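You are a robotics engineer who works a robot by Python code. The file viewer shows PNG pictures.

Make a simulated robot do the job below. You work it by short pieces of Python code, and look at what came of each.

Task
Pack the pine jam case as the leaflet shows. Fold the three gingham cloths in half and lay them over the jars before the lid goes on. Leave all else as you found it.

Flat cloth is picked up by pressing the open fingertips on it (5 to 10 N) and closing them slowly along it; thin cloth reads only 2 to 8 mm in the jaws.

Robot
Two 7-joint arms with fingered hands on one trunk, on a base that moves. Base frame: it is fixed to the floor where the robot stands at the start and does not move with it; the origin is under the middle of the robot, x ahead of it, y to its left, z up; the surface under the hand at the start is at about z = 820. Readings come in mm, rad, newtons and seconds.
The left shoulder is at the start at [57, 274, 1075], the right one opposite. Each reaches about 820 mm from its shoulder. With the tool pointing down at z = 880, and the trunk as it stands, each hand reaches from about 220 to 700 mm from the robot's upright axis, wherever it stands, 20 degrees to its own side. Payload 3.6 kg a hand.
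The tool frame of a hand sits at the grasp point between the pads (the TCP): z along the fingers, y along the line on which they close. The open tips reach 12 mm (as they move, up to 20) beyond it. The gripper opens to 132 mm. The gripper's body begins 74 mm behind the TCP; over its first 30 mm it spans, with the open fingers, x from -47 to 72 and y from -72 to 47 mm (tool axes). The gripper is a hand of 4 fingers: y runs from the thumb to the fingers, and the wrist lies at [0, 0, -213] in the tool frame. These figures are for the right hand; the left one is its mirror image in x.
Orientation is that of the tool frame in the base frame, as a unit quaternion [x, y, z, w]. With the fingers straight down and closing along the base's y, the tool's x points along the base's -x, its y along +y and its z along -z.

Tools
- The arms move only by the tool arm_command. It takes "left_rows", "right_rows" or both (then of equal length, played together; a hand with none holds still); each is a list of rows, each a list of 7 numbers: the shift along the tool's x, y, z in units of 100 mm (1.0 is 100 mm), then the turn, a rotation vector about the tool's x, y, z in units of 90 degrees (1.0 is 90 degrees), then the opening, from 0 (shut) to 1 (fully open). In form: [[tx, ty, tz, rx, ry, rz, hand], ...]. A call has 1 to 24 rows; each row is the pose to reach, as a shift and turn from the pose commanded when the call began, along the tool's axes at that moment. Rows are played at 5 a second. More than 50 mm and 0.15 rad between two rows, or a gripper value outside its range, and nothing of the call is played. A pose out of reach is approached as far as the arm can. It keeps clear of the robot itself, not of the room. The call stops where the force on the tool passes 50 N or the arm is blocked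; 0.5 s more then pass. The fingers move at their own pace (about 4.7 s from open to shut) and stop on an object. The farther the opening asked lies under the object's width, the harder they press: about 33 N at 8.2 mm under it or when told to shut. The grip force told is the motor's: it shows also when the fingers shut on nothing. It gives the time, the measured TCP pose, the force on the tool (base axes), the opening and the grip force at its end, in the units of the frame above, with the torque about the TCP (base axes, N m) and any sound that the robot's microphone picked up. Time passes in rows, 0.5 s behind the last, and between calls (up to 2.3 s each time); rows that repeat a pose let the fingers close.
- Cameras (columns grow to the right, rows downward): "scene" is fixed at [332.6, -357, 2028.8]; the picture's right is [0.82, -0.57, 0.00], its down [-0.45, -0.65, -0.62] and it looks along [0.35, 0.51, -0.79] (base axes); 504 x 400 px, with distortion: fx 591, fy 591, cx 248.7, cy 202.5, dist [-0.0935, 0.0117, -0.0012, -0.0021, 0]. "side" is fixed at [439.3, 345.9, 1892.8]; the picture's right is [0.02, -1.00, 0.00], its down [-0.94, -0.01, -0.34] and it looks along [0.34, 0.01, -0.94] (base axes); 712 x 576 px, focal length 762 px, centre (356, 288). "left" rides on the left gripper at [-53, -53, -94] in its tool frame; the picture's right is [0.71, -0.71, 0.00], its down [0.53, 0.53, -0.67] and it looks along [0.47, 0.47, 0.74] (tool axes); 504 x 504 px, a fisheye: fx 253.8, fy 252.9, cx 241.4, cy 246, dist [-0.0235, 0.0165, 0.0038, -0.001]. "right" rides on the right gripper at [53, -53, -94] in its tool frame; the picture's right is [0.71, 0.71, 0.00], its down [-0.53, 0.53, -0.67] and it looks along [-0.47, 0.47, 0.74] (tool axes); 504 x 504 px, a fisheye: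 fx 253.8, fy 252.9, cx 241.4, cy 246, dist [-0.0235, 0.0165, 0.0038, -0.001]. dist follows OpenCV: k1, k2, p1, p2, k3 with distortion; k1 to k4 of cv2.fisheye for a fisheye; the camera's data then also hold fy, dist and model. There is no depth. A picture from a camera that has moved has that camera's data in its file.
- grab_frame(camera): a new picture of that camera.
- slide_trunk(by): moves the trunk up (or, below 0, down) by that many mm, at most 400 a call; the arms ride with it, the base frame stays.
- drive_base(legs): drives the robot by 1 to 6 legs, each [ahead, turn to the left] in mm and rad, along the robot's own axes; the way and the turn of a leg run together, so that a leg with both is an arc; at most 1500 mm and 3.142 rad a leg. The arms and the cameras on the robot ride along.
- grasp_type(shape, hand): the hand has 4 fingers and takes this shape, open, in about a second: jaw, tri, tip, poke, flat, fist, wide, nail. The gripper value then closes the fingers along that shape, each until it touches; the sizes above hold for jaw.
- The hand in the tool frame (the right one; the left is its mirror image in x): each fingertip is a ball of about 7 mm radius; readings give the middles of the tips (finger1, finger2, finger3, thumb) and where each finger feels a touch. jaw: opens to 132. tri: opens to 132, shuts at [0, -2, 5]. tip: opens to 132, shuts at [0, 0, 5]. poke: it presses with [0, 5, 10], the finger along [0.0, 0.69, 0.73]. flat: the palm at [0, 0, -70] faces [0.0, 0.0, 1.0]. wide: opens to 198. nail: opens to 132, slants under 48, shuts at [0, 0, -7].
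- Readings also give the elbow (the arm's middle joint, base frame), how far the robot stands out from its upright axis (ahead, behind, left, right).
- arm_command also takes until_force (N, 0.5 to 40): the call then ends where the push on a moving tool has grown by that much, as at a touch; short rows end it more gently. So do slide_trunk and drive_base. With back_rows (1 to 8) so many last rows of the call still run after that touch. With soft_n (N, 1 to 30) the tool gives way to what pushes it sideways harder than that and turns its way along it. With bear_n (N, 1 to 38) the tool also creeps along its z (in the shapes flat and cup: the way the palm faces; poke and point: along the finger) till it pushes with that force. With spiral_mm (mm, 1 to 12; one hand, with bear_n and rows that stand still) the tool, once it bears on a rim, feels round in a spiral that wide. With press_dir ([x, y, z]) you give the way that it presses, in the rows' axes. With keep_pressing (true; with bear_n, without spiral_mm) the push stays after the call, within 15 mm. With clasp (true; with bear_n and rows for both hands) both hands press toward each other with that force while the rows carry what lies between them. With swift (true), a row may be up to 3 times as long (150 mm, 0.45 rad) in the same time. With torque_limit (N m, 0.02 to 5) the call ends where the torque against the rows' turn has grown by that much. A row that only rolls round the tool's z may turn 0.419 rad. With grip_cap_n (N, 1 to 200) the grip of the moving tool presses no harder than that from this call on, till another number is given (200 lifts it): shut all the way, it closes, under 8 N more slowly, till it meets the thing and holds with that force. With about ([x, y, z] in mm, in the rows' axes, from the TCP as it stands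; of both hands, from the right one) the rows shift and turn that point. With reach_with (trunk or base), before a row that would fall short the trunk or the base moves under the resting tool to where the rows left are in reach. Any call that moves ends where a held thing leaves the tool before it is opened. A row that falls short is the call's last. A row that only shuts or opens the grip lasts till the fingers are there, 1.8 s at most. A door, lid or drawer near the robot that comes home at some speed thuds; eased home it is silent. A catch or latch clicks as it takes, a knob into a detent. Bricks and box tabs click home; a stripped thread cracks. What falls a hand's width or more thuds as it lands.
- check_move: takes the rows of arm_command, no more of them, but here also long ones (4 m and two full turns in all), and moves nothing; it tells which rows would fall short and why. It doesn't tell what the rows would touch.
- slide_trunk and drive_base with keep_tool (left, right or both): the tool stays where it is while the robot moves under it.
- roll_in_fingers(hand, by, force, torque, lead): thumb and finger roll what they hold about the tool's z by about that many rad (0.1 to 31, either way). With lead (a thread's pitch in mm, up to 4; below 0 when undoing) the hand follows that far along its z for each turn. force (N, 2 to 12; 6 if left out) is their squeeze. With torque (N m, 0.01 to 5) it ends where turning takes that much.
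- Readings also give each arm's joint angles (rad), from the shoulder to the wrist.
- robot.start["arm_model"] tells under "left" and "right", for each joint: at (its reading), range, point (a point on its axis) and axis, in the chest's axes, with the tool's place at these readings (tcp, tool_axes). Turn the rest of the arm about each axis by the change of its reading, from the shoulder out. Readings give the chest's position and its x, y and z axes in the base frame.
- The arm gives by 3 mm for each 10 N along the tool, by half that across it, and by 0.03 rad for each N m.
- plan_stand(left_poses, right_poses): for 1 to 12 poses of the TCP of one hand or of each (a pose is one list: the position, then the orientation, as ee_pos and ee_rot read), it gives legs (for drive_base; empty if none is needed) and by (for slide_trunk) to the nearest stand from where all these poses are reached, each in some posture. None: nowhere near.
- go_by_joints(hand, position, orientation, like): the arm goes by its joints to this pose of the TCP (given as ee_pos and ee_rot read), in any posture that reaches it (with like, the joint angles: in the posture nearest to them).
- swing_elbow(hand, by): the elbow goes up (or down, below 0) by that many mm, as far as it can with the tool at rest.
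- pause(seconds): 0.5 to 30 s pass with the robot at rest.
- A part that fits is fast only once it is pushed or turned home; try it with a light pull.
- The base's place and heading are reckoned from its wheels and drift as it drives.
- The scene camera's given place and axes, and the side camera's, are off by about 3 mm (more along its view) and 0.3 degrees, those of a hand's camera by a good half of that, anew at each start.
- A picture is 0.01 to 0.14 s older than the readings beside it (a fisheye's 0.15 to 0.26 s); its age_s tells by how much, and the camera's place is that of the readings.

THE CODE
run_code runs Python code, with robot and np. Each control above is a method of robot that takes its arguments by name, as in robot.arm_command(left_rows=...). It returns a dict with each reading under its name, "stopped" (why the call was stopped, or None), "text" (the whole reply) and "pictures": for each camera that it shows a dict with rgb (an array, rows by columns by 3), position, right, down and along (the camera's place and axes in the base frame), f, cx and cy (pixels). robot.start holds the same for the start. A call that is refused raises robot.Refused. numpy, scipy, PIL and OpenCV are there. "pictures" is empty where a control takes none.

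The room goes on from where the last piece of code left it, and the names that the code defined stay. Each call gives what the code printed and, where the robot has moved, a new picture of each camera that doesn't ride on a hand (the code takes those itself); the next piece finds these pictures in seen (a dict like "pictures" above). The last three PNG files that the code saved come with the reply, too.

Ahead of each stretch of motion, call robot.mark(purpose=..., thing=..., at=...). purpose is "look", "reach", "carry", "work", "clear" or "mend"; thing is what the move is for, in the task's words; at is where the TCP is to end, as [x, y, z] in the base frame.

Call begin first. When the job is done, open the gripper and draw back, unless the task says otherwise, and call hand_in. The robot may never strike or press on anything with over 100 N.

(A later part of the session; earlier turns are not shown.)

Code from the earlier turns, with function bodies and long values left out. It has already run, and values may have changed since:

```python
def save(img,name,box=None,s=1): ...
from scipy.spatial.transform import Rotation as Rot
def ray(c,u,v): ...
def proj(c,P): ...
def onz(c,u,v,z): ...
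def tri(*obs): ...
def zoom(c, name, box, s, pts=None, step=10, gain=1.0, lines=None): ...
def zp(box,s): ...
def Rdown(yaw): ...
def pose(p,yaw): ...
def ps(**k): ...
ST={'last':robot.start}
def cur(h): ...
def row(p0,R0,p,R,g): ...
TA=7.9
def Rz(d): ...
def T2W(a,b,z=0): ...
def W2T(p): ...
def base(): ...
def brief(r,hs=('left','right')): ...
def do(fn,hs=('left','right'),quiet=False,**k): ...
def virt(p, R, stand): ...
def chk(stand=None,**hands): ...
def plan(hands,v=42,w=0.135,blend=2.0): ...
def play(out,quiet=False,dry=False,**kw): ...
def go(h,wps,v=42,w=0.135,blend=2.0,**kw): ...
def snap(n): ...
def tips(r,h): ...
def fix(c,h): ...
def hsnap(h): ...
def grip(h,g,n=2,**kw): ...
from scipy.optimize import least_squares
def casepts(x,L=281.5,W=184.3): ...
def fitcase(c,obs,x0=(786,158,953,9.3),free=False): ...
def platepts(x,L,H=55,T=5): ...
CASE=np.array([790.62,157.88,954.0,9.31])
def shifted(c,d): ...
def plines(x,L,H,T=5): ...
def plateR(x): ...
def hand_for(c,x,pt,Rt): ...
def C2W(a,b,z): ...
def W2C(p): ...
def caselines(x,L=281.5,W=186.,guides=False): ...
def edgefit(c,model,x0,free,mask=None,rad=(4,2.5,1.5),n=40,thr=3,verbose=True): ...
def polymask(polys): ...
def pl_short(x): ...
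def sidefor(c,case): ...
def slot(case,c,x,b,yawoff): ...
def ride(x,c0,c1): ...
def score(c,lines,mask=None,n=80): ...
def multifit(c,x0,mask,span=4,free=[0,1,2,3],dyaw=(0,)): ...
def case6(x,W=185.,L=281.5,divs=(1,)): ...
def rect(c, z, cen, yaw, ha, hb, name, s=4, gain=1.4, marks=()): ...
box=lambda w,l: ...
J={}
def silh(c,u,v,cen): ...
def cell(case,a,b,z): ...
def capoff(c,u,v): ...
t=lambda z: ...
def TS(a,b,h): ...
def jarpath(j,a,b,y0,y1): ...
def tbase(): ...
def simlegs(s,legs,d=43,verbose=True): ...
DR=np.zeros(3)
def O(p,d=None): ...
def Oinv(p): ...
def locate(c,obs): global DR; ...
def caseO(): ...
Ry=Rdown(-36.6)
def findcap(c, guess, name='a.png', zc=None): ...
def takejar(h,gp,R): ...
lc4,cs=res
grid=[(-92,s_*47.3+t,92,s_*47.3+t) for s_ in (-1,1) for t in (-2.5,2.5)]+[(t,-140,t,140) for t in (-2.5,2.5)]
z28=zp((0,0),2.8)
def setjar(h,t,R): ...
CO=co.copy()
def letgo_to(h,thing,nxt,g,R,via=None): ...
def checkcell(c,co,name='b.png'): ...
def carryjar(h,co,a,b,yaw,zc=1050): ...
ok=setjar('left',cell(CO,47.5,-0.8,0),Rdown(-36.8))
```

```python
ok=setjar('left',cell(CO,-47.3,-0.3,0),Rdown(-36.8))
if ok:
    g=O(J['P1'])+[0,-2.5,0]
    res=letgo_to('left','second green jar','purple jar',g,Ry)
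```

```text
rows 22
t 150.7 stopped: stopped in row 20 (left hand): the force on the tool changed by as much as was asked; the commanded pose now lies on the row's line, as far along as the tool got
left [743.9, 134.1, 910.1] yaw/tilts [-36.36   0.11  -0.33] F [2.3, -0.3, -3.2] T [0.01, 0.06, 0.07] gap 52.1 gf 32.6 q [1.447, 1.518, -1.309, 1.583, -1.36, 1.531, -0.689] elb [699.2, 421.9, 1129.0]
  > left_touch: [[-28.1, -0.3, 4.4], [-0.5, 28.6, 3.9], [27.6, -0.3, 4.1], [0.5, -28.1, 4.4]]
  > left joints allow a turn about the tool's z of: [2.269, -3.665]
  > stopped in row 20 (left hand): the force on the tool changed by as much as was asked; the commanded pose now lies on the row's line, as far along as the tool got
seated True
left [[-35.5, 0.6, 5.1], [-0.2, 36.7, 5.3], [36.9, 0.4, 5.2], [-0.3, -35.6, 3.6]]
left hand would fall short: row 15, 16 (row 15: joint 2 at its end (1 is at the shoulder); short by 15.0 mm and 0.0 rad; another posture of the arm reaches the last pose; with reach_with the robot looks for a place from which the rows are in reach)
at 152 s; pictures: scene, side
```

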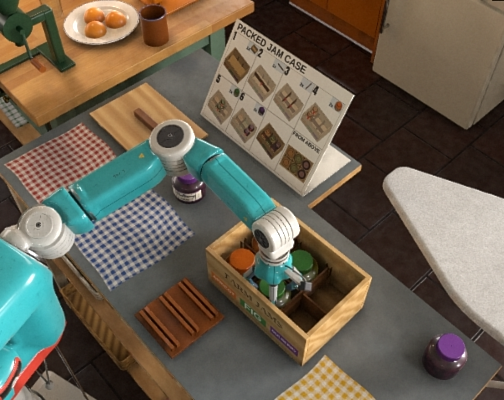

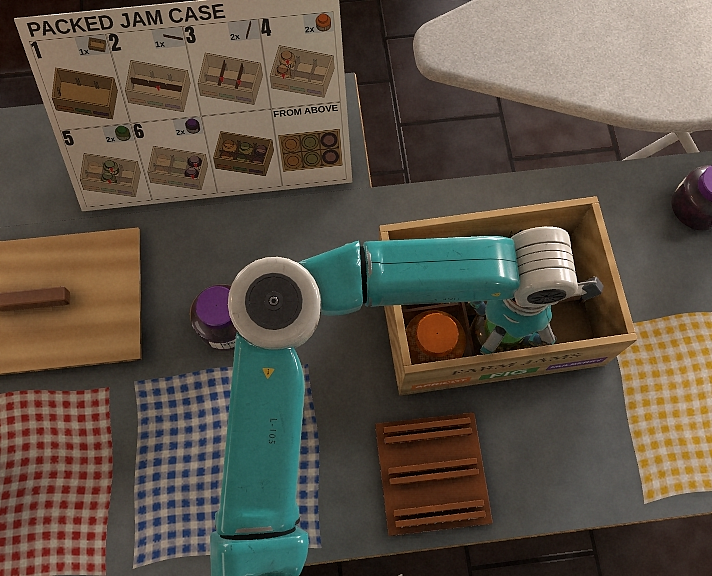

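```python
p,R0=cur('left')
def trial(wp,h='left',**k):
    out=plan({h:wp},v=40,**k);rr=play(out,dry=True);return out
for yaw in (-36.6,8,53):
  for zz in (992,1060):
    R=Rdown(yaw);d=p-g;d[2]=0;d/=np.linalg.norm(d)
    print(yaw,zz)
    trial([(p+[0,0,30],R0,0.48,22),(p+[0,0,zz-p[2]],R0,0.5),(np.r_[g[:2]+d[:2]*20,zz],R,0.62),(g+[0,0,43],R,0.62,30),(g+[0,0,-4],R,0.62,30)])
```

```text
-36.6 992
left hand would fall short: row 15, 16 (row 15: joint 2 at its end (1 is at the shoulder); short by 10.0 mm and 0.0 rad; another posture of the arm reaches the last pose; with reach_with the robot looks for a place from which the rows are in reach)
-36.6 1060
left hand would fall short: row 19, 20, 21, 22 (row 19: joint 2 at its end (1 is at the shoulder); short by 23.0 mm and 0.0 rad; another posture of the arm reaches the last pose; with reach_with the robot looks for a place from which the rows are in reach)
8 992
left hand would fall short: row 15, 16 (row 15: joint 2 at its end (1 is at the shoulder); short by 10.0 mm and 0.0 rad; another posture of the arm reaches the last pose; with reach_with the robot looks for a place from which the rows are in reach)
8 1060
left hand would fall short: row 19, 20, 21, 22 (row 19: joint 2 at its end (1 is at the shoulder); short by 23.0 mm and 0.0 rad; another posture of the arm reaches the last pose; with reach_with the robot looks for a place from which the rows are in reach)
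53 992
left hand would fall short: row 17, 18 (row 17: joint 2 at its end (1 is at the shoulder); short by 9.0 mm and 0.0 rad; another posture of the arm reaches the last pose; with reach_with the robot looks for a place from which the rows are in reach)
53 1060
left hand would fall short: row 11, 12 (row 11: joint 2 at its end (1 is at the shoulder); short by 49.0 mm and 0.0 rad; another posture of the arm reaches the last pose; with reach_with the robot looks for a place from which the rows are in reach)
at 152 s; pictures: scene, side
```

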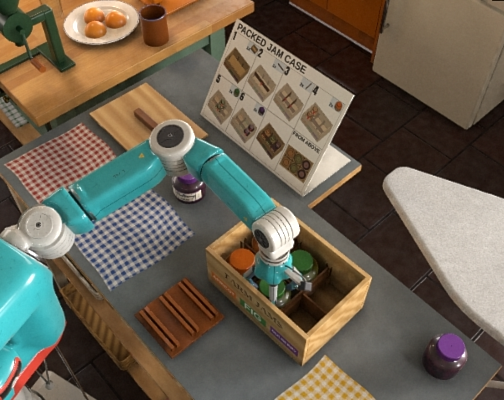

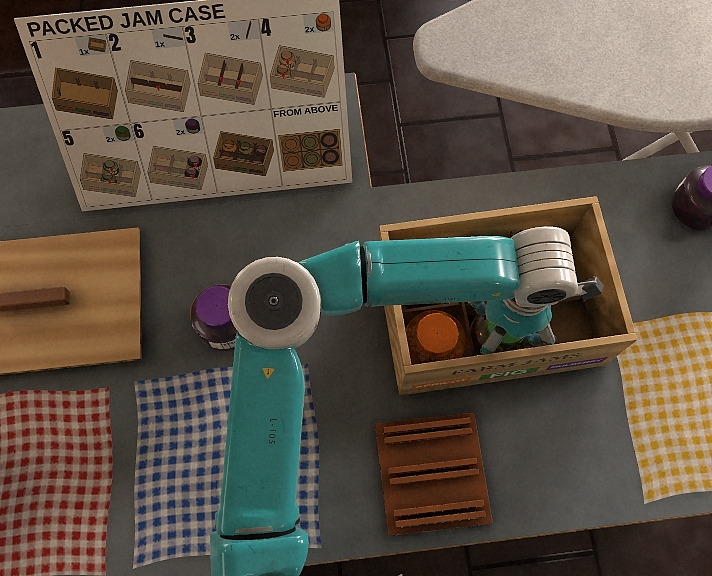

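```python
p,R0=cur('left');d=p-g;d[2]=0;d/=np.linalg.norm(d)
robot.mark(purpose='reach',thing='purple jar',at=[g[0],g[1],901])
go('left',[(p+[0,0,30],R0,0.48,22),(p+[0,0,85],R0,0.5),(np.r_[g[:2]+d[:2]*150,992],Ry,0.62)],v=40)
wp=[(np.r_[g[:2]+d[:2]*20,975],Ry,0.62),(g+[0,0,43],Ry,0.62,30)]
rr=play(plan({'left':wp+[(g+[0,0,-4],Ry,.6)]}),dry=True)
if 'every row' not in rr['text']:
    do(robot.swing_elbow,hs=['left'],hand='left',by=80)
    rr=play(plan({'left':wp+[(g+[0,0,-4],Ry,.6),(g+[0,0,100],Ry,.6)]}),dry=True)
if 'every row' in rr['text']:
    go('left',wp,v=40);c=hsnap('left');p1,p2=findcap(c,g+[0,0,1.5])
```

```text
rows 11
t 155.5 stopped: None
left [763.3, 374.0, 991.4] yaw/tilts [-36.98  -0.15   0.07] F [-0.1, -0.2, 0.1] T [0.03, -0.04, 0.0] gap 81.2 gf 0.0 q [1.478, 2.239, -1.325, 1.887, -1.189, 1.641, -1.08] elb [617.0, 623.0, 1175.0]
  > left joints allow a turn about the tool's z of: [1.92, -4.189]
left hand would fall short: row 6 (row 6: joint 2 at its end (1 is at the shoulder); short by 25.0 mm and 0.0 rad; another posture of the arm reaches the last pose; with reach_with the robot looks for a place from which the rows are in reach)
t 157.3 stopped: None
left [764.1, 374.1, 991.7] yaw/tilts [-37.09  -0.22  -0.07] F [-0.1, -0.2, -0.1] T [0.02, -0.03, -0.01] gap 81.2 gf 0.1 q [0.744, 2.382, -0.885, 1.861, -0.925, 1.363, -1.244] elb [583.0, 598.0, 1247.1]
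left hand would fall short: row 5, 6, 7, 8, 9, 10 (row 5: joint 2 at its end (1 is at the shoulder); short by 6.0 mm and 0.0 rad; another posture of the arm reaches the last pose; with reach_with the robot looks for a place from which the rows are in reach)
at 157 s; pictures: scene, side
```

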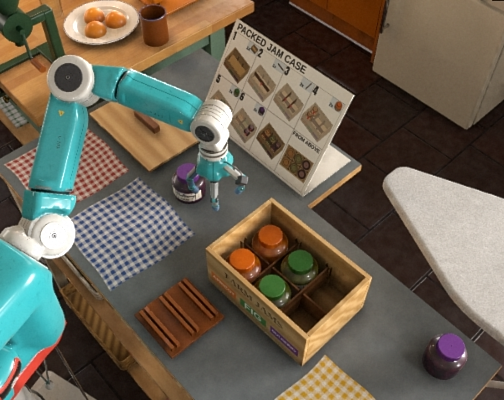

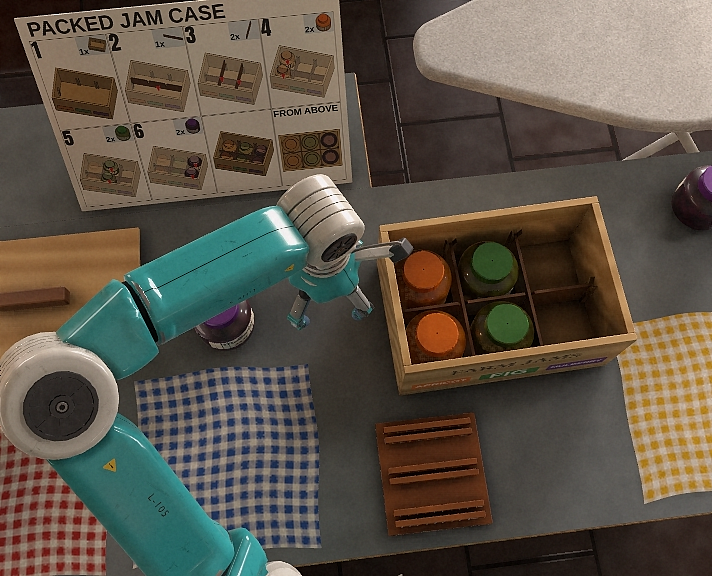

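```python
AM=robot.start['arm_model']
def fk(h,q,r=None,full=False):
    r=r or ST['last'];m=AM[h];R=np.eye(3);t=np.zeros(3);js=[]
    for i in range(7):
        p_=np.array(m['point'][i]);js.append(R@p_+t)
        Ri=Rot.from_rotvec(np.array(m['axis'][i])*(q[i]-m['at'][i])).as_matrix()
        t=t+R@(p_-Ri@p_);R=R@Ri
    Cp=np.array(r['chest position']);Cm=np.array(r['chest axes']).T
    P_=Cp+Cm@(R@np.array(m['tcp'])+t);RR=Rot.from_matrix(Cm@R@np.array(m['tool_axes']).T)
    return (P_,RR,np.array([Cp+Cm@j for j in js])) if full else (P_,RR)
def ik(h,p,R,q0,ez=None,r=None,lim=True):
    lo,hi=np.array(AM[h]['range']).T
    def f(q):
        P_,RR,js=fk(h,q,r,True);e=np.r_[P_-p,200*(RR*R.inv()).as_rotvec(),0.5*(q-q0)]
        return np.r_[e,0.3*(js[3,2]-ez)] if ez is not None else e
    s_=least_squares(f,np.clip(q0,lo+1e-3,hi-1e-3),bounds=(lo,hi) if lim else (-9,9))
    return s_.x,np.linalg.norm(s_.fun[:6]),fk(h,s_.x,r,True)[2][3]
q0=np.array(ST['last']['left_joint angles']);print(fk('left',q0)[0],cur('left')[0],ST['last']['chest position'])
for z in (901,947,1000):
  for ez in (1000,1050,1100,1150,1200,1250,1300):
    q,e,el=ik('left',np.r_[g[:2],z],Ry,q0,ez,lim=False);print(z,ez,q,round(e,1),el)
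```

```text
[763.86 374.79 993.51] [764.1 374.1 991.7] [124.5, 353.3, 1049.0]
901 1000 [ 2.37  2.74 -1.93  1.89 -1.76  2.   -1.46] 0.0 [ 559.74  684.34 1000.04]
901 1050 [ 2.12  2.67 -1.91  1.9  -1.61  1.8  -1.44] 0.0 [ 551.57  700.34 1050.03]
901 1100 [ 1.86  2.62 -1.85  1.9  -1.47  1.61 -1.45] 0.0 [ 545.7   703.87 1100.03]
901 1150 [ 1.57  2.58 -1.77  1.91 -1.33  1.42 -1.48] 0.0 [ 541.96  695.71 1150.02]
901 1200 [ 1.25  2.55 -1.67  1.91 -1.16  1.23 -1.55] 0.0 [ 540.55  674.44 1200.01]
901 1250 [ 0.85  2.54 -1.53  1.91 -0.93  1.02 -1.68] 0.0 [ 542.39  634.52 1250.  ]
901 1300 [ 0.24  2.6  -1.32  1.91 -0.39  0.78 -2.07] 0.0 [ 552.73  545.73 1299.89]
947 1000 [ 2.48  2.69 -1.84  1.86 -1.76  2.18 -1.46] 0.0 [ 579.4   669.23 1000.05]
947 1050 [ 2.18  2.64 -1.79  1.87 -1.58  1.96 -1.43] 0.0 [ 563.81  692.4  1050.04]
947 1100 [ 1.89  2.6  -1.72  1.87 -1.44  1.77 -1.44] 0.0 [ 550.86  700.84 1100.03]
947 1150 [ 1.59  2.59 -1.64  1.87 -1.3   1.58 -1.48] 0.0 [ 540.12  696.75 1150.02]
947 1200 [ 1.28  2.58 -1.55  1.87 -1.14  1.39 -1.55] 0.0 [ 531.67  679.68 1200.01]
947 1250 [ 0.93  2.6  -1.45  1.87 -0.93  1.19 -1.67] 0.0 [ 526.12  645.96 1250.  ]
947 1300 [ 0.47  2.65 -1.34  1.86 -0.57  0.98 -1.93] 0.0 [ 526.23  580.24 1299.96]
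1000 1000 [ 2.7   2.61 -1.77  1.8  -1.84  2.43 -1.46] 0.0 [ 611.88  637.13 1000.09]
1000 1050 [ 2.3   2.57 -1.68  1.8  -1.59  2.17 -1.41] 0.0 [ 586.54  675.24 1050.05]
1000 1100 [ 1.96  2.56 -1.58  1.8  -1.42  1.96 -1.43] 0.0 [ 564.96  691.84 1100.04]
1000 1150 [ 1.63  2.56 -1.49  1.8  -1.27  1.76 -1.48] 0.0 [ 546.    693.36 1150.03]
1000 1200 [ 1.31  2.59 -1.4   1.8  -1.11  1.57 -1.55] 0.0 [ 529.48  680.91 1200.01]
1000 1250 [ 0.97  2.63 -1.33  1.79 -0.91  1.38 -1.67] 0.0 [ 515.83  652.22 1250.  ]
1000 1300 [ 0.58  2.7  -1.29  1.79 -0.62  1.18 -1.89] 0.0 [ 506.94  597.11 1299.97]
at 157 s; pictures: none, as the robot has not moved
```

```python
def TSo(a,b,h):
    p=O(T2W(a,b));return (p[0],p[1],h+TA+DR[2])
def truebase():
    b=base();q=W2T(Oinv([b[0],b[1],0]));return np.array([q[0],q[1],np.degrees(b[2])-TA-DR[2]])
print('true base',truebase())
for st in [(160,-100,-60),(160,-130,-60),(165,-90,-66),(150,-170,-55)]:
    print(st)
    for n,pt in [('nearR',C2W(-47.3,-95,910)),('nearR hi',C2W(-47.3,-95,1047)),('farR hi',C2W(47.3,-95,1047)),('P2',J['P2']),('P2 hi',J['P2']+[-30,40,142])]:
        pv,Rv=virt(O(pt),Ry,TSo(*st));q,e,el=ik('left',pv,Rv,np.array([1.5,1.9,-1.3,1.6,-1.3,1.6,-1.0]),1170,lim=False);print('  ',n,q,round(e,1))
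r=do(robot.drive_base,legs=[[-80,0]],hs=['left']);print(tbase())
p,R0=cur('left')
wp=[(np.r_[g[:2]+[0,-15],978],Ry,0.62),(g+[0,0,43],Ry,0.62,30)]
rr=play(plan({'left':wp+[(g+[0,0,-4],Ry,.6),(g+[0,0,150],Ry,.6)]}),dry=True)
if 'every row' in rr['text']:
    go('left',wp,v=40);c=hsnap('left');p1,p2=findcap(c,g+[0,0,1.5])
```

```text
true base [163.95 351.45 -71.97]
(160, -100, -60)
   nearR [ 1.47  2.26 -1.53  2.14 -1.28  1.38 -1.13] 0.0
   nearR hi [ 1.61  2.22 -1.2   1.94 -1.12  1.84 -1.12] 0.0
   farR hi [ 1.55  2.06 -1.24  1.54 -1.25  1.86 -1.39] 0.0
   P2 [ 1.91  0.91 -3.01  0.62 -0.02  1.31 -1.8 ] 2.9
   P2 hi [ 1.77  1.3  -1.4   0.75 -1.43  1.87 -1.44] 0.0
(160, -130, -60)
   nearR [ 1.48  2.35 -1.57  2.15 -1.28  1.38 -1.22] 0.0
   nearR hi [ 1.59  2.31 -1.2   1.95 -1.12  1.84 -1.21] 0.0
   farR hi [ 1.56  2.13 -1.27  1.55 -1.25  1.86 -1.46] 0.0
   P2 [ 1.91  1.12 -2.57  0.76 -0.53  1.3  -1.65] 0.0
   P2 hi [ 1.76  1.41 -1.39  0.88 -1.41  1.87 -1.42] 0.0
(165, -90, -66)
   nearR [ 1.48  2.44 -1.58  2.2  -1.28  1.38 -1.15] 0.0
   nearR hi [ 1.57  2.4  -1.2   2.   -1.09  1.84 -1.14] 0.0
   farR hi [ 1.57  2.23 -1.29  1.61 -1.23  1.85 -1.39] 0.0
   P2 [ 1.9   1.26 -2.44  0.83 -0.69  1.31 -1.55] 0.0
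   P2 hi [ 1.75  1.51 -1.4   0.94 -1.4   1.87 -1.35] 0.0
(150, -170, -55)
   nearR [ 1.46  2.28 -1.56  2.07 -1.28  1.38 -1.31] 0.0
   nearR hi [ 1.59  2.24 -1.22  1.88 -1.15  1.85 -1.3 ] 0.0
   farR hi [ 1.52  2.04 -1.23  1.46 -1.27  1.86 -1.55] 0.0
   P2 [ 1.93  0.92 -3.    0.66 -0.04  1.3  -1.88] 1.1
   P2 hi [ 1.77  1.32 -1.39  0.78 -1.42  1.87 -1.52] 0.0
t 158.8 stopped: None
left [730.1, 445.6, 991.7] yaw/tilts [-37.2   -0.22  -0.07] F [0.1, -0.2, -0.1] T [0.01, -0.01, -0.01] gap 81.2 gf 0.0 q [0.747, 2.382, -0.887, 1.862, -0.925, 1.365, -1.244] elb [548.8, 670.0, 1247.1]
[144.78 424.93 -73.05]
every row is in reach
rows 6
t 160.9 stopped: None
left [772.7, 526.8, 947.7] yaw/tilts [-36.73  -0.18  -0.18] F [0.1, -0.1, -0.1] T [0.02, 0.01, 0.0] gap 81.2 gf 0.0 q [0.792, 2.423, -1.223, 1.768, -0.913, 1.218, -1.534] elb [541.0, 683.0, 1244.1]
  > left joints allow a turn about the tool's z of: [1.571, -4.712]
dot 240.33570922978032 185.5455022913816 [772.49 525.86 906.  ]
fit [772.95 523.42 909.07] n 71 med 0.25293312693500225
dot at fitted z [772.7  524.24 909.07]
at 161 s; pictures: scene, side, a.png
```

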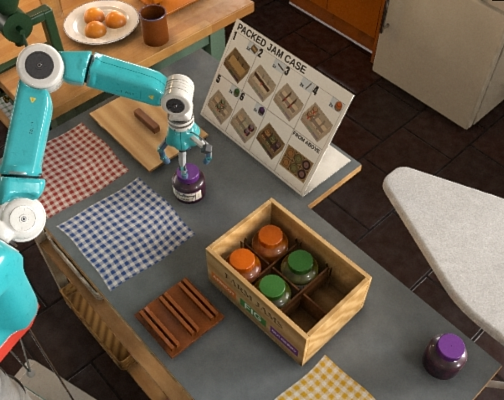

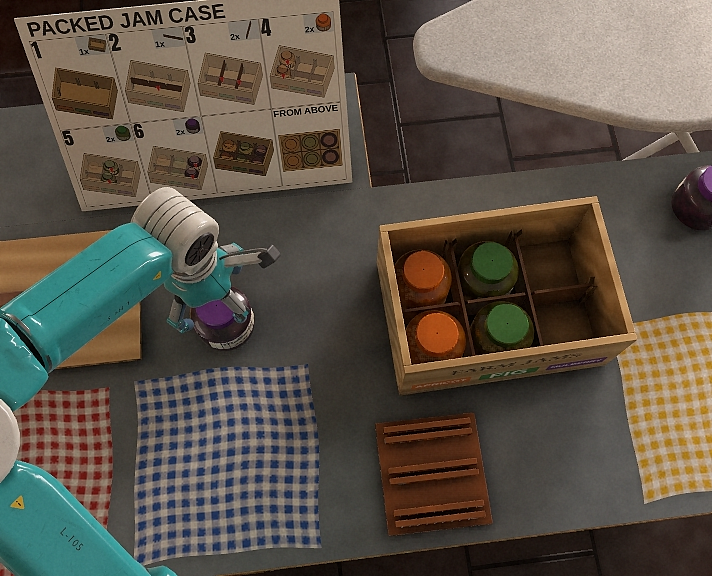

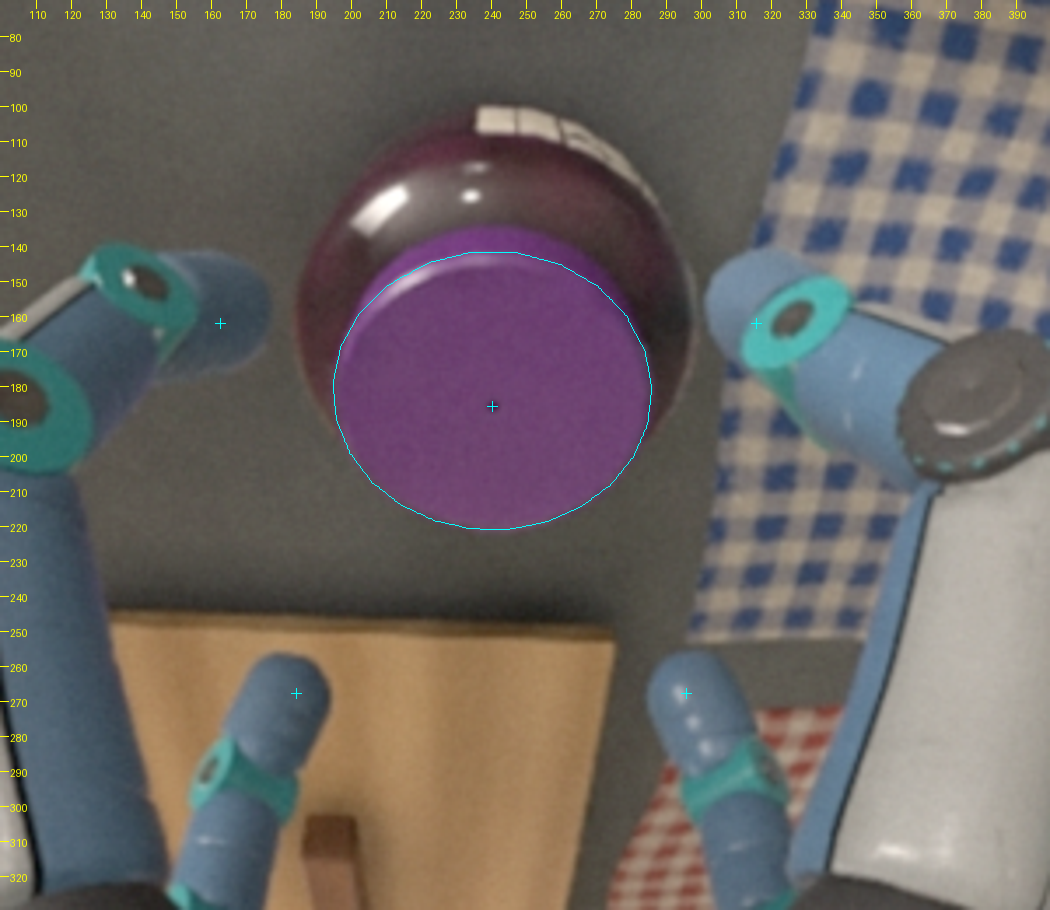

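```python
def solvelegs(s,t,form,x0):
    f=lambda x:(simlegs(s,form(x),d=38,verbose=False)[0]-np.array(t))*[1,1,5]
    x=least_squares(f,x0).x;legs=[[float(a),float(b)] for a,b in form(x)];print('legs',[(round(a),round(np.degrees(b))) for a,b in legs]);simlegs(s,legs,d=38);return legs
ok=takejar('left',[772.4,526.5,901.5],Ry)
st=(157,-132,-61)
legs=solvelegs(truebase(),st,lambda x:[[70,x[0]],[x[1],0],[70,x[2]]],[-.3,400,.5])
if ok:
    robot.mark(purpose='carry',thing='purple jar',at=list(cell(CO,-47.3,-95,910)))
    p,R=cur('left')
    pv,Rv=virt(cell(CO,-47.3,-95,1060),Rdown(-36.8),TSo(*st));print(pv)
    out=plan({'left':[(p+[0,0,25],R,0.3,20),(p+[0,-10,100],R,0.3),(pv,Rv,0.3)]},v=38);rr=play(out,dry=True)
    if 'every row' in rr['text']:
        play(out)
        r=do(robot.drive_base,legs=legs,hs=['left']);print(truebase())
        lc7=hsnap('left');zoom(lc7,'a.png',(0,0,504,400),2.8,gain=1.4,step=20,lines=caselines(CO));checkcell(lc7,CO)
```

```text
t 164.1 stopped: None
left [772.1, 527.2, 901.1] yaw/tilts [-36.73   0.29   0.22] F [0.0, -0.1, -1.7] T [0.0, 0.0, 0.0] gap 52.0 gf 33.1 q [0.766, 2.368, -1.3, 1.806, -0.946, 1.093, -1.515] elb [556.0, 677.8, 1234.8]
  > left_mean force: [0.38, -0.17, -0.12]
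  > left_touch: [[-27.4, -0.5, 4.9], [0.0, 29.0, 5.4], [28.3, 0.1, 3.9], [-0.5, -26.9, 4.0]]
  > right_mean force: [-0.16, 0.22, 0.29]
  > left joints allow a turn about the tool's z of: [1.571, -4.887]
left [[-31.7, -0.3, 4.9], [-0.9, 31.5, 4.5], [30.7, 0.9, 4.1], [0.2, -30.1, 3.5]]
held True
legs [(70, -19), (416, 0), (70, 30)]
end [ 157. -132.  -61.] max corner 474 min a 140
[ 689.9   480.87 1060.  ]
every row is in reach
rows 9
t 166.9 stopped: None
left [690.3, 480.2, 1059.9] yaw/tilts [-47.54   0.1    0.05] F [-0.1, 0.1, -4.9] T [-0.03, -0.02, -0.01] gap 52.0 gf 33.0 q [1.065, 2.477, -0.916, 1.904, -0.922, 1.649, -1.381] elb [520.1, 712.0, 1235.0]
  > left_touch: [[-27.7, 0.1, 5.7], [0.2, 28.9, 4.7], [26.6, -0.1, 4.8], [-0.1, -27.2, 4.0]]
  > left joints allow a turn about the tool's z of: [1.745, -4.363]
t 172.6 stopped: None
left [742.1, 38.9, 1060.0] yaw/tilts [-36.72  -0.14   0.07] F [-0.1, -0.2, -4.9] T [0.02, -0.02, -0.01] gap 51.9 gf 32.9 q [1.065, 2.478, -0.92, 1.904, -0.925, 1.646, -1.388] elb [530.0, 233.9, 1234.9]
  > left_touch: [[-28.3, -0.1, 5.1], [-0.1, 28.2, 4.5], [26.2, -0.2, 4.1], [0.1, -26.8, 3.9]]
[ 140.03 -130.93  -60.91]
tcp in case [-61.43 -95.16 104.5 ]
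at 173 s; pictures: scene, side, a.png, b.png
```

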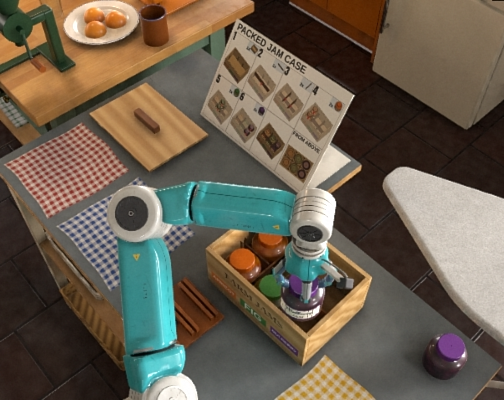

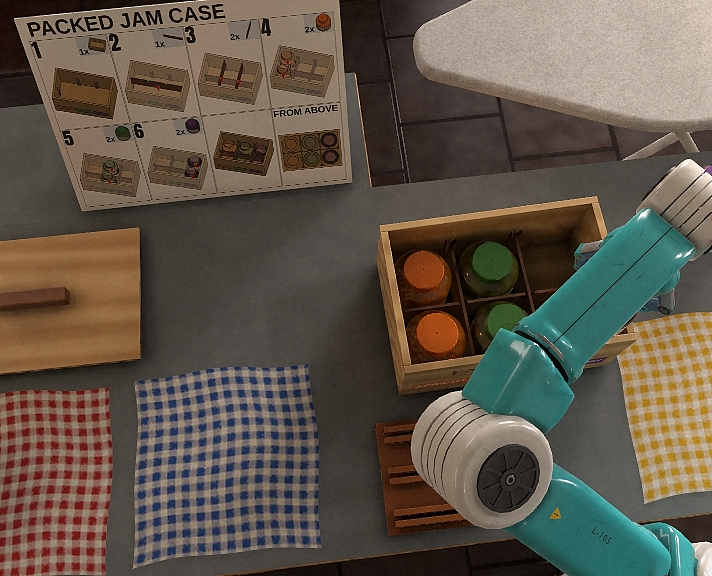

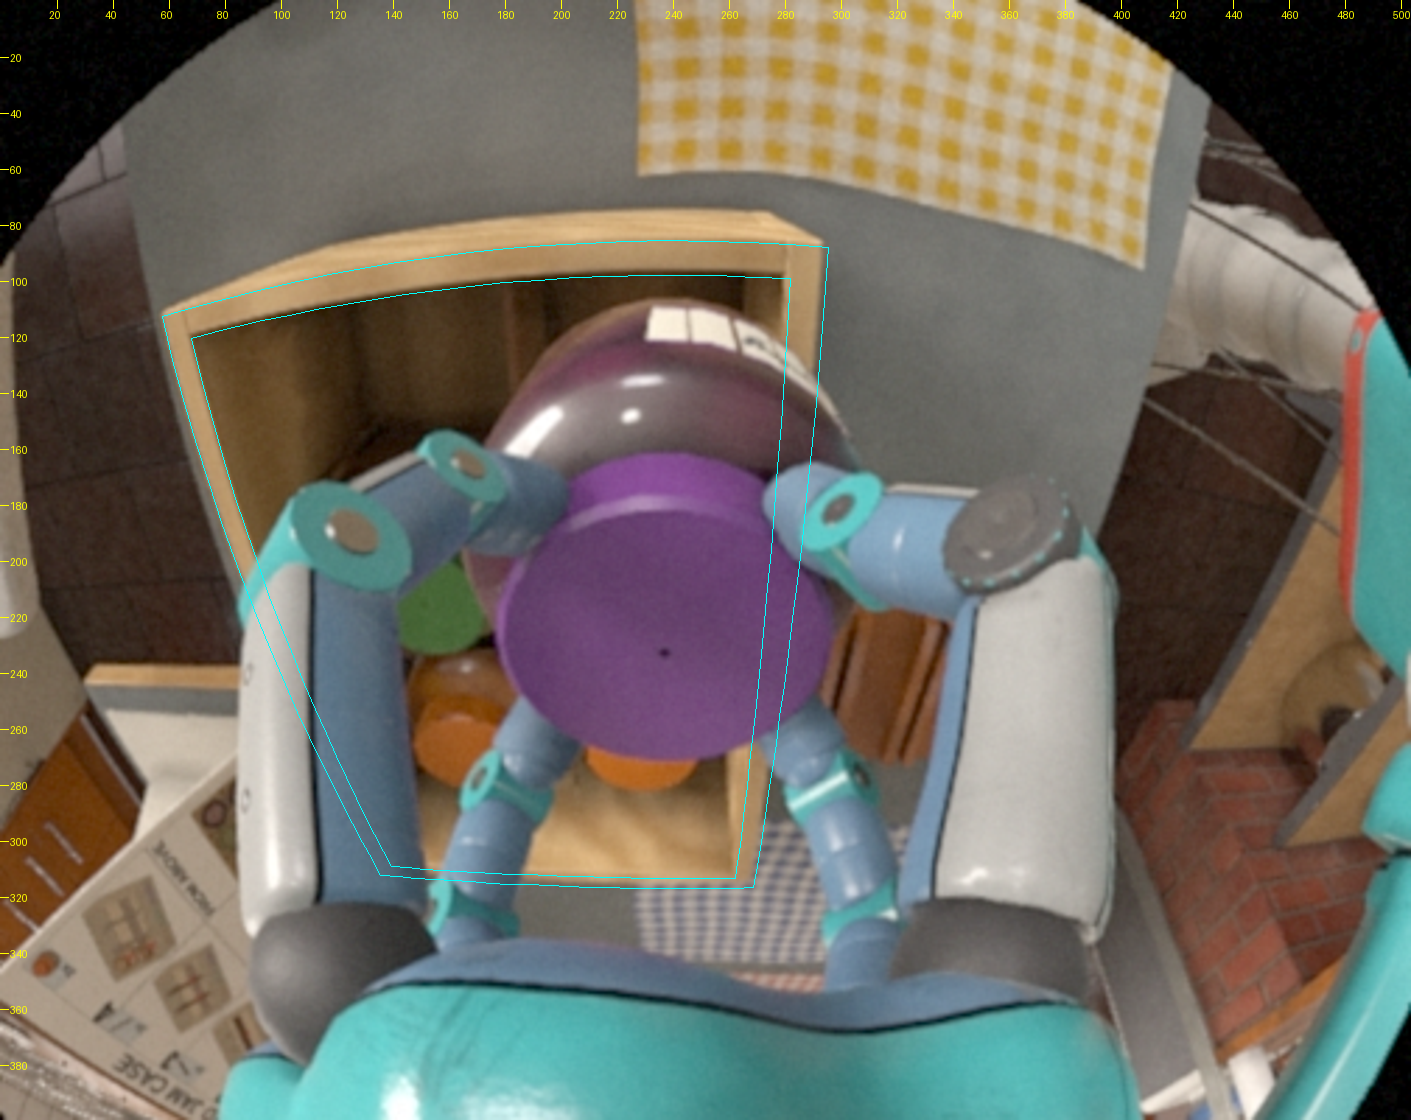

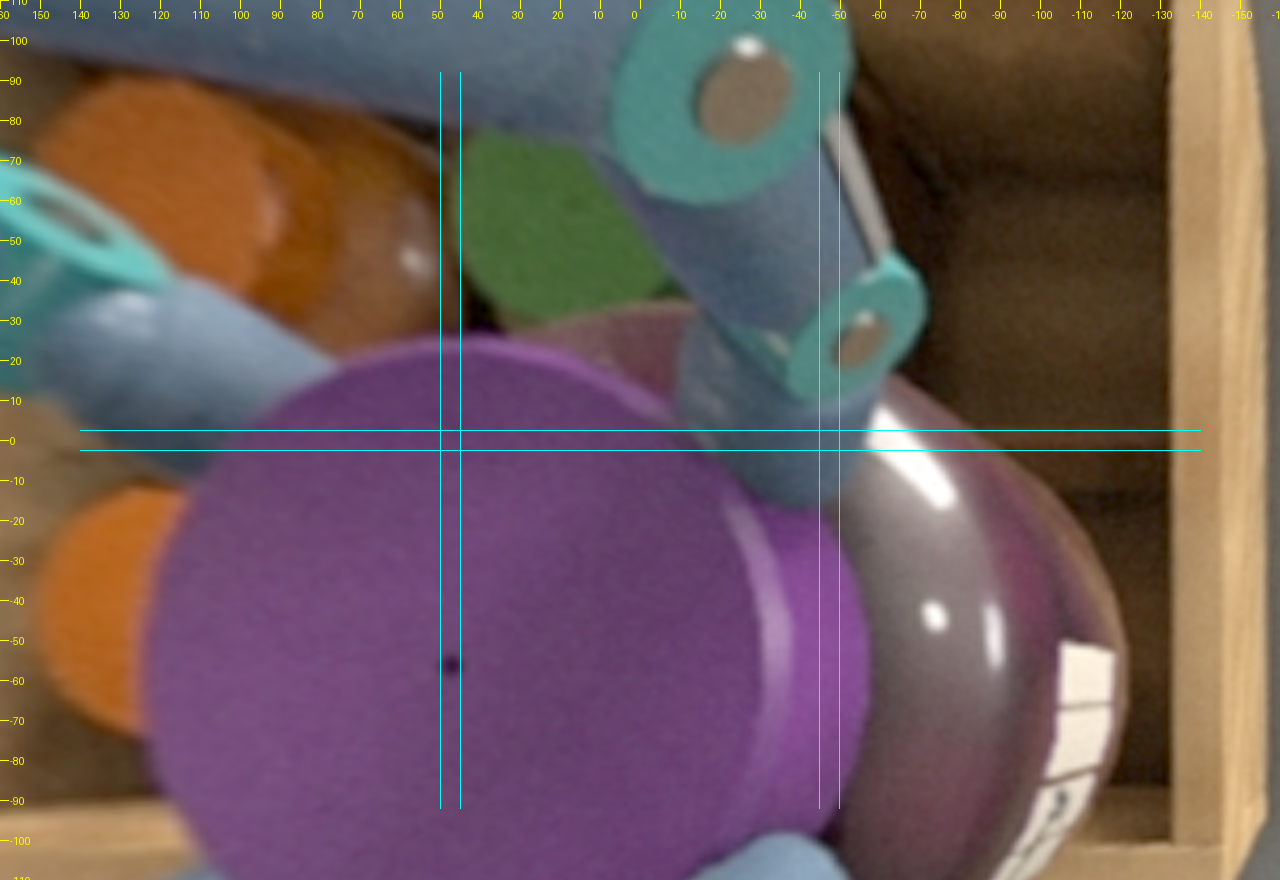

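```python
JM2=polymask([[(165,100),(315,100),(320,280),(160,280)],[(70,504),(80,190),(150,150),(340,160),(405,190),(420,504)]]);JM2[304:326,190:282]=False
cs=multifit(lc7,CO,JM2,2)
zoom(lc7,'a.png',(30,60,330,340),4,gain=1.4,lines=caselines(cs))
off=capoff(lc7,*z28(665,653));print(off)
print('prev offsets',capoff(lc4,*z28(669,659)))
```

```text
7054 [791.5  141.04 953.35   8.09]
7053 [791.48 141.06 953.35   8.1 ]
7051 [791.49 141.04 953.36   8.09]
[ 0.97 -0.88  0.  ]
prev offsets [-0.09 -0.36  0.  ]
at 173 s; pictures: a.png
```

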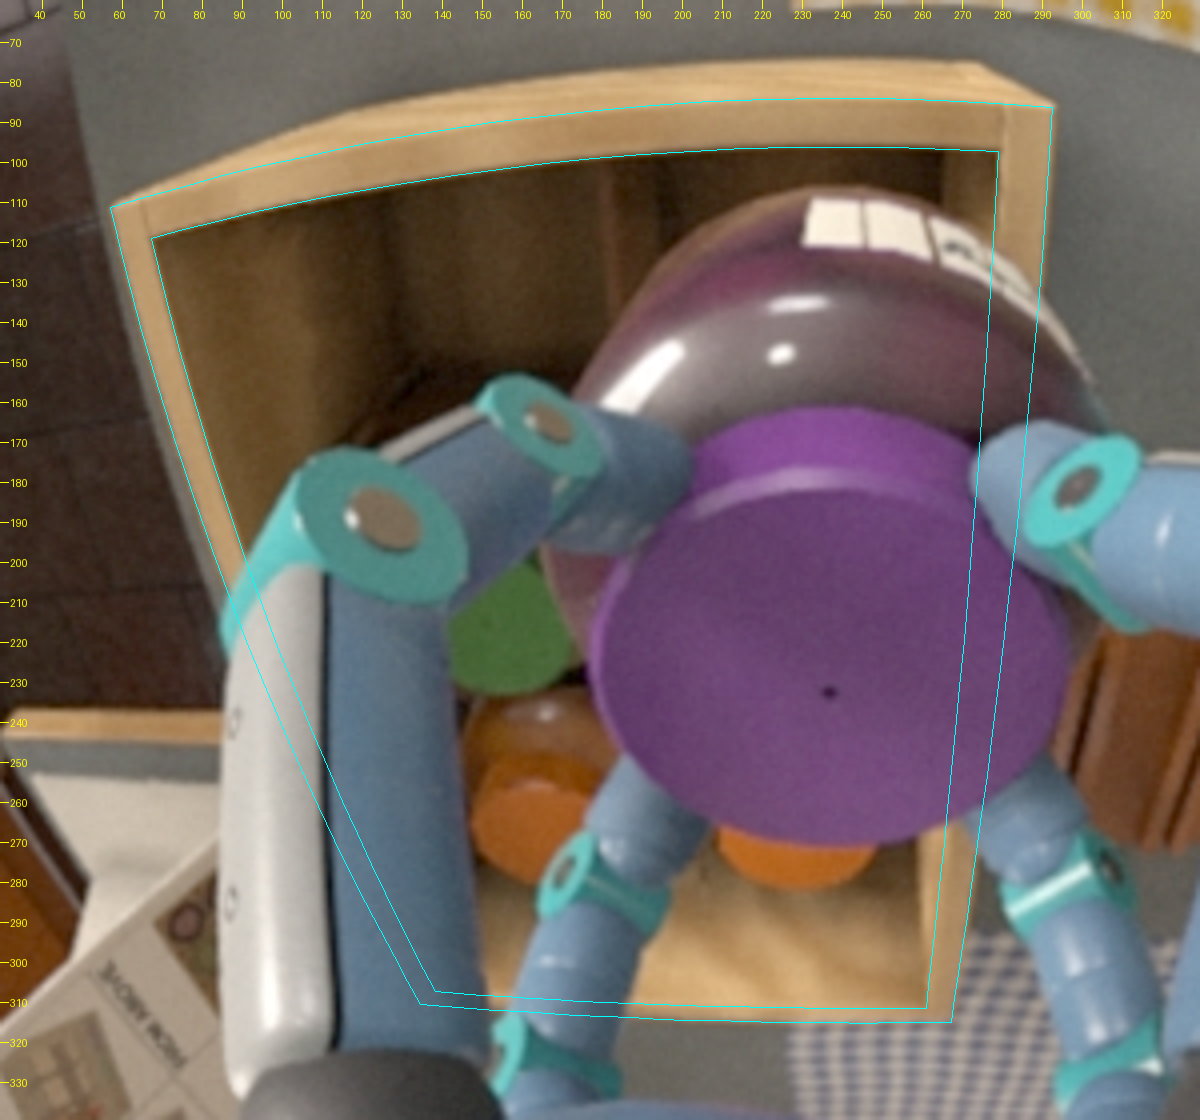

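```python
CO=cs.copy();DR=np.r_[cs[0]-CASE[0],cs[1]-CASE[1],cs[3]-CASE[3]+0.1];print(DR,truebase())
t=cell(CO,-47.0,-94.6,0)-off;Rj=Rdown(-36.9)
rr=play(plan({'left':[(t+[0,0,1045],Rj,.3),(t+[0,0,905],Rj,.3)]},v=10),dry=True)
if 'every row' in rr['text']:
    go('left',[(t+[0,0,1046],Rj,.3)],v=14,blend=1,quiet=True) if False else None
    f=lambda z:np.r_[t[:2],z]
    r=go('left',[(f(1046),Rj,0.3,8),(f(923),Rj,0.3,11),(f(900),Rj,0.3,3)],blend=1.5,until_force=6)
    p,R0=cur('left');g=O(J['P2'])
    print(g)
    rr=play(plan({'left':[(p+[0,0,85],R0,.5),(g+[-15,15,85],Ry,.6),(g+[0,0,40],Ry,.6),(g+[0,0,-4],Ry,.6),(g+[-20,15,80],Ry,.6),(g+[-70,50,146],Ry,.6),(cell(CO,47.3,-95,1047),Ry,.6)]}),dry=True)
```

```text
[  0.88 -16.84  -1.12] [ 140.99 -132.73  -60.69]
every row is in reach
rows 23
t 180.2 stopped: stopped in row 21 (left hand): the force on the tool changed by as much as was asked; the commanded pose now lies on the row's line, as far along as the tool got
left [758.3, 41.0, 910.8] yaw/tilts [-36.98   0.15  -0.07] F [1.1, -0.3, -3.2] T [0.01, 0.06, 0.05] gap 52.1 gf 32.9 q [0.993, 2.398, -1.288, 2.079, -1.103, 1.178, -1.377] elb [556.8, 226.1, 1224.1]
  > left_touch: [[-28.1, 0.6, 4.5], [-0.2, 28.7, 3.7], [28.7, 0.4, 4.1], [0.4, -27.2, 3.6]]
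  > left joints allow a turn about the tool's z of: [1.571, -4.538]
  > stopped in row 21 (left hand): the force on the tool changed by as much as was asked; the commanded pose now lies on the row's line, as far along as the tool got
[ 963.31 -195.78  904.5 ]
every row is in reach
at 180 s; pictures: scene, side
```

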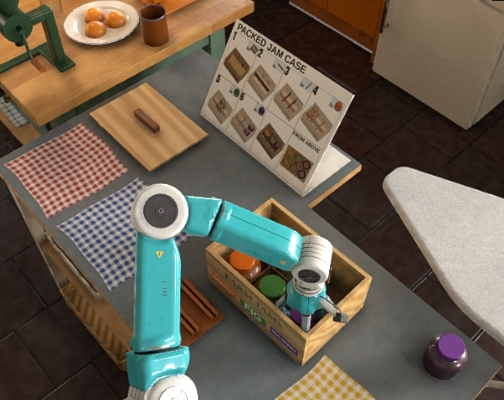

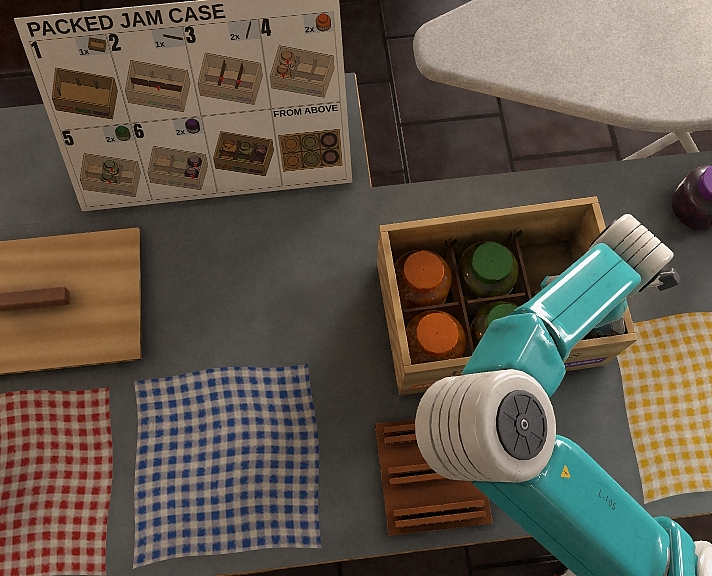

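```python
res=letgo_to('left','purple jar','second purple jar',g,Ry)
```

```text
left [[-36.7, 0.1, 4.6], [-0.2, 37.5, 5.5], [35.6, -0.2, 5.2], [0.6, -34.6, 4.2]]
every row is in reach
rows 14
t 184.9 stopped: None
left [960.4, -197.5, 948.0] yaw/tilts [-36.83  -0.14   0.07] F [0.0, -0.1, 0.0] T [0.01, -0.02, 0.0] gap 80.3 gf 0.1 q [1.415, 1.185, -0.892, 0.607, -1.778, 1.813, -1.553] elb [720.0, -46.9, 1099.1]
  > left joints allow a turn about the tool's z of: [1.396, -4.538]
dot 232.84671635556364 185.63401314209432 [ 964.42 -197.68  906.  ]
fit [ 964.89 -200.88  910.36] n 72 med 0.2657777974963514
dot at fitted z [ 964.58 -200.02  910.36]
at 185 s; pictures: scene, side, a.png
```

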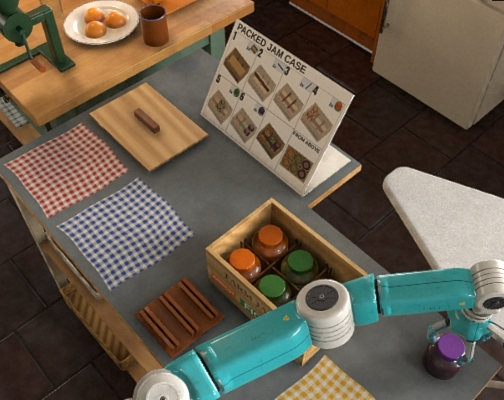

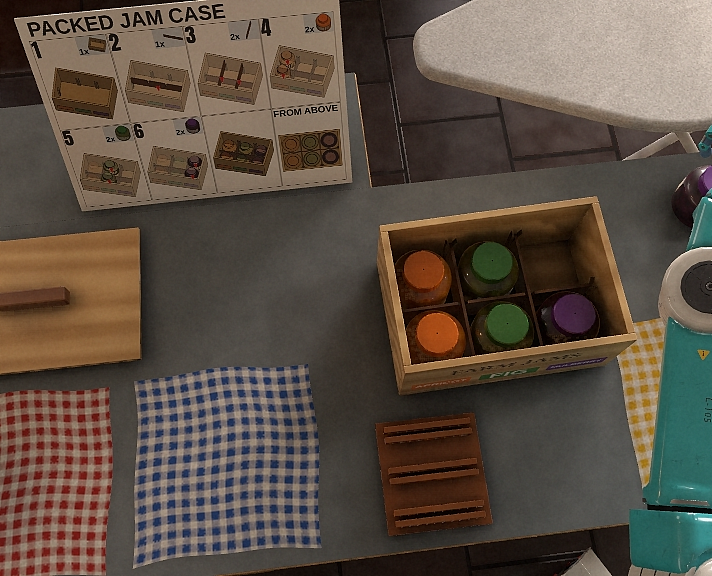

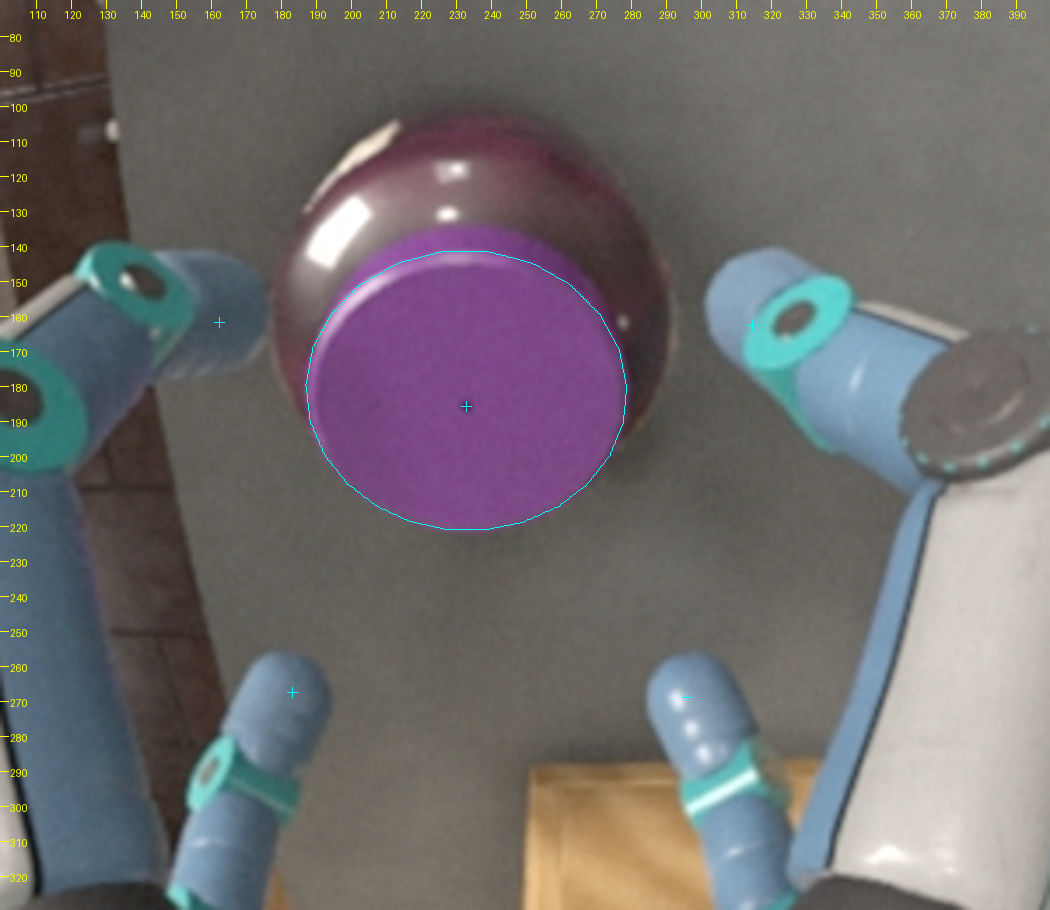

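```python
if takejar('left',[964.2,-197.3,902],Ry):
    robot.mark(purpose='carry',thing='second purple jar',at=list(cell(CO,47.3,-95,910)))
    p,R=cur('left')
    out=plan({'left':[(p+[-2,1,22],R,0.3,18),(p+[-25,18,85],R,0.3),(p+[-70,55,148],R,0.3),(cell(CO,47.0,-94.6,1047),Rj,0.3)]},v=38);rr=play(out,dry=True)
    if 'every row' in rr['text']:
        play(out)
        lc8=hsnap('left');cs=multifit(lc8,CO,JM2,2);zoom(lc8,'a.png',(100,40,460,340),3.6,gain=1.4,lines=caselines(cs))
        p1,p2=findcap(lc8,cur('left')[0]+[0,0,4.6],name=None);print(p1-cur('left')[0])
```

```text
t 188.3 stopped: None
left [964.8, -197.9, 900.9] yaw/tilts [-36.62  -0.04   0.11] F [-0.2, 0.0, -2.7] T [-0.01, -0.03, 0.0] gap 51.7 gf 32.7 q [1.318, 1.171, -0.887, 0.627, -1.754, 1.73, -1.543] elb [722.1, -43.0, 1075.8]
  > left_mean force: [-0.21, 0.12, -0.09]
  > left_touch: [[-26.8, -0.1, 4.6], [0.0, 29.5, 5.4], [28.6, -0.5, 3.6], [0.2, -27.4, 3.6]]
  > right_mean force: [-0.18, 0.01, 0.14]
  > left joints allow a turn about the tool's z of: [1.396, -4.538]
left [[-29.8, 0.6, 4.7], [0.0, 32.7, 4.7], [31.2, -0.5, 4.6], [0.3, -30.5, 4.2]]
held True
every row is in reach
rows 13
t 192.1 stopped: None
left [851.8, 54.1, 1047.7] yaw/tilts [-36.72   0.11   0.04] F [0.0, -0.1, -5.1] T [0.0, -0.03, 0.0] gap 51.7 gf 33.3 q [1.154, 2.166, -1.0, 1.457, -1.157, 1.777, -1.559] elb [612.0, 203.1, 1192.0]
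  > left_touch: [[-27.0, 0.2, 3.7], [-0.2, 28.8, 5.0], [28.7, -0.4, 3.9], [0.4, -27.2, 4.2]]
  > left joints allow a turn about the tool's z of: [1.396, -4.887]
6602 [791.87 140.36 952.87   7.99]
6596 [791.88 140.35 952.89   7.98]
6595 [791.88 140.35 952.89   7.98]
dot 239.26718364439407 235.9097264150084 [ 851.25   54.8  1052.3 ]
fit [ 851.09   55.12 1052.03] n 65 med 0.18106193307565888
dot at fitted z [ 851.22   55.03 1052.03]
[-0.55  0.7   4.6 ]
at 192 s; pictures: scene, side, a.png
```

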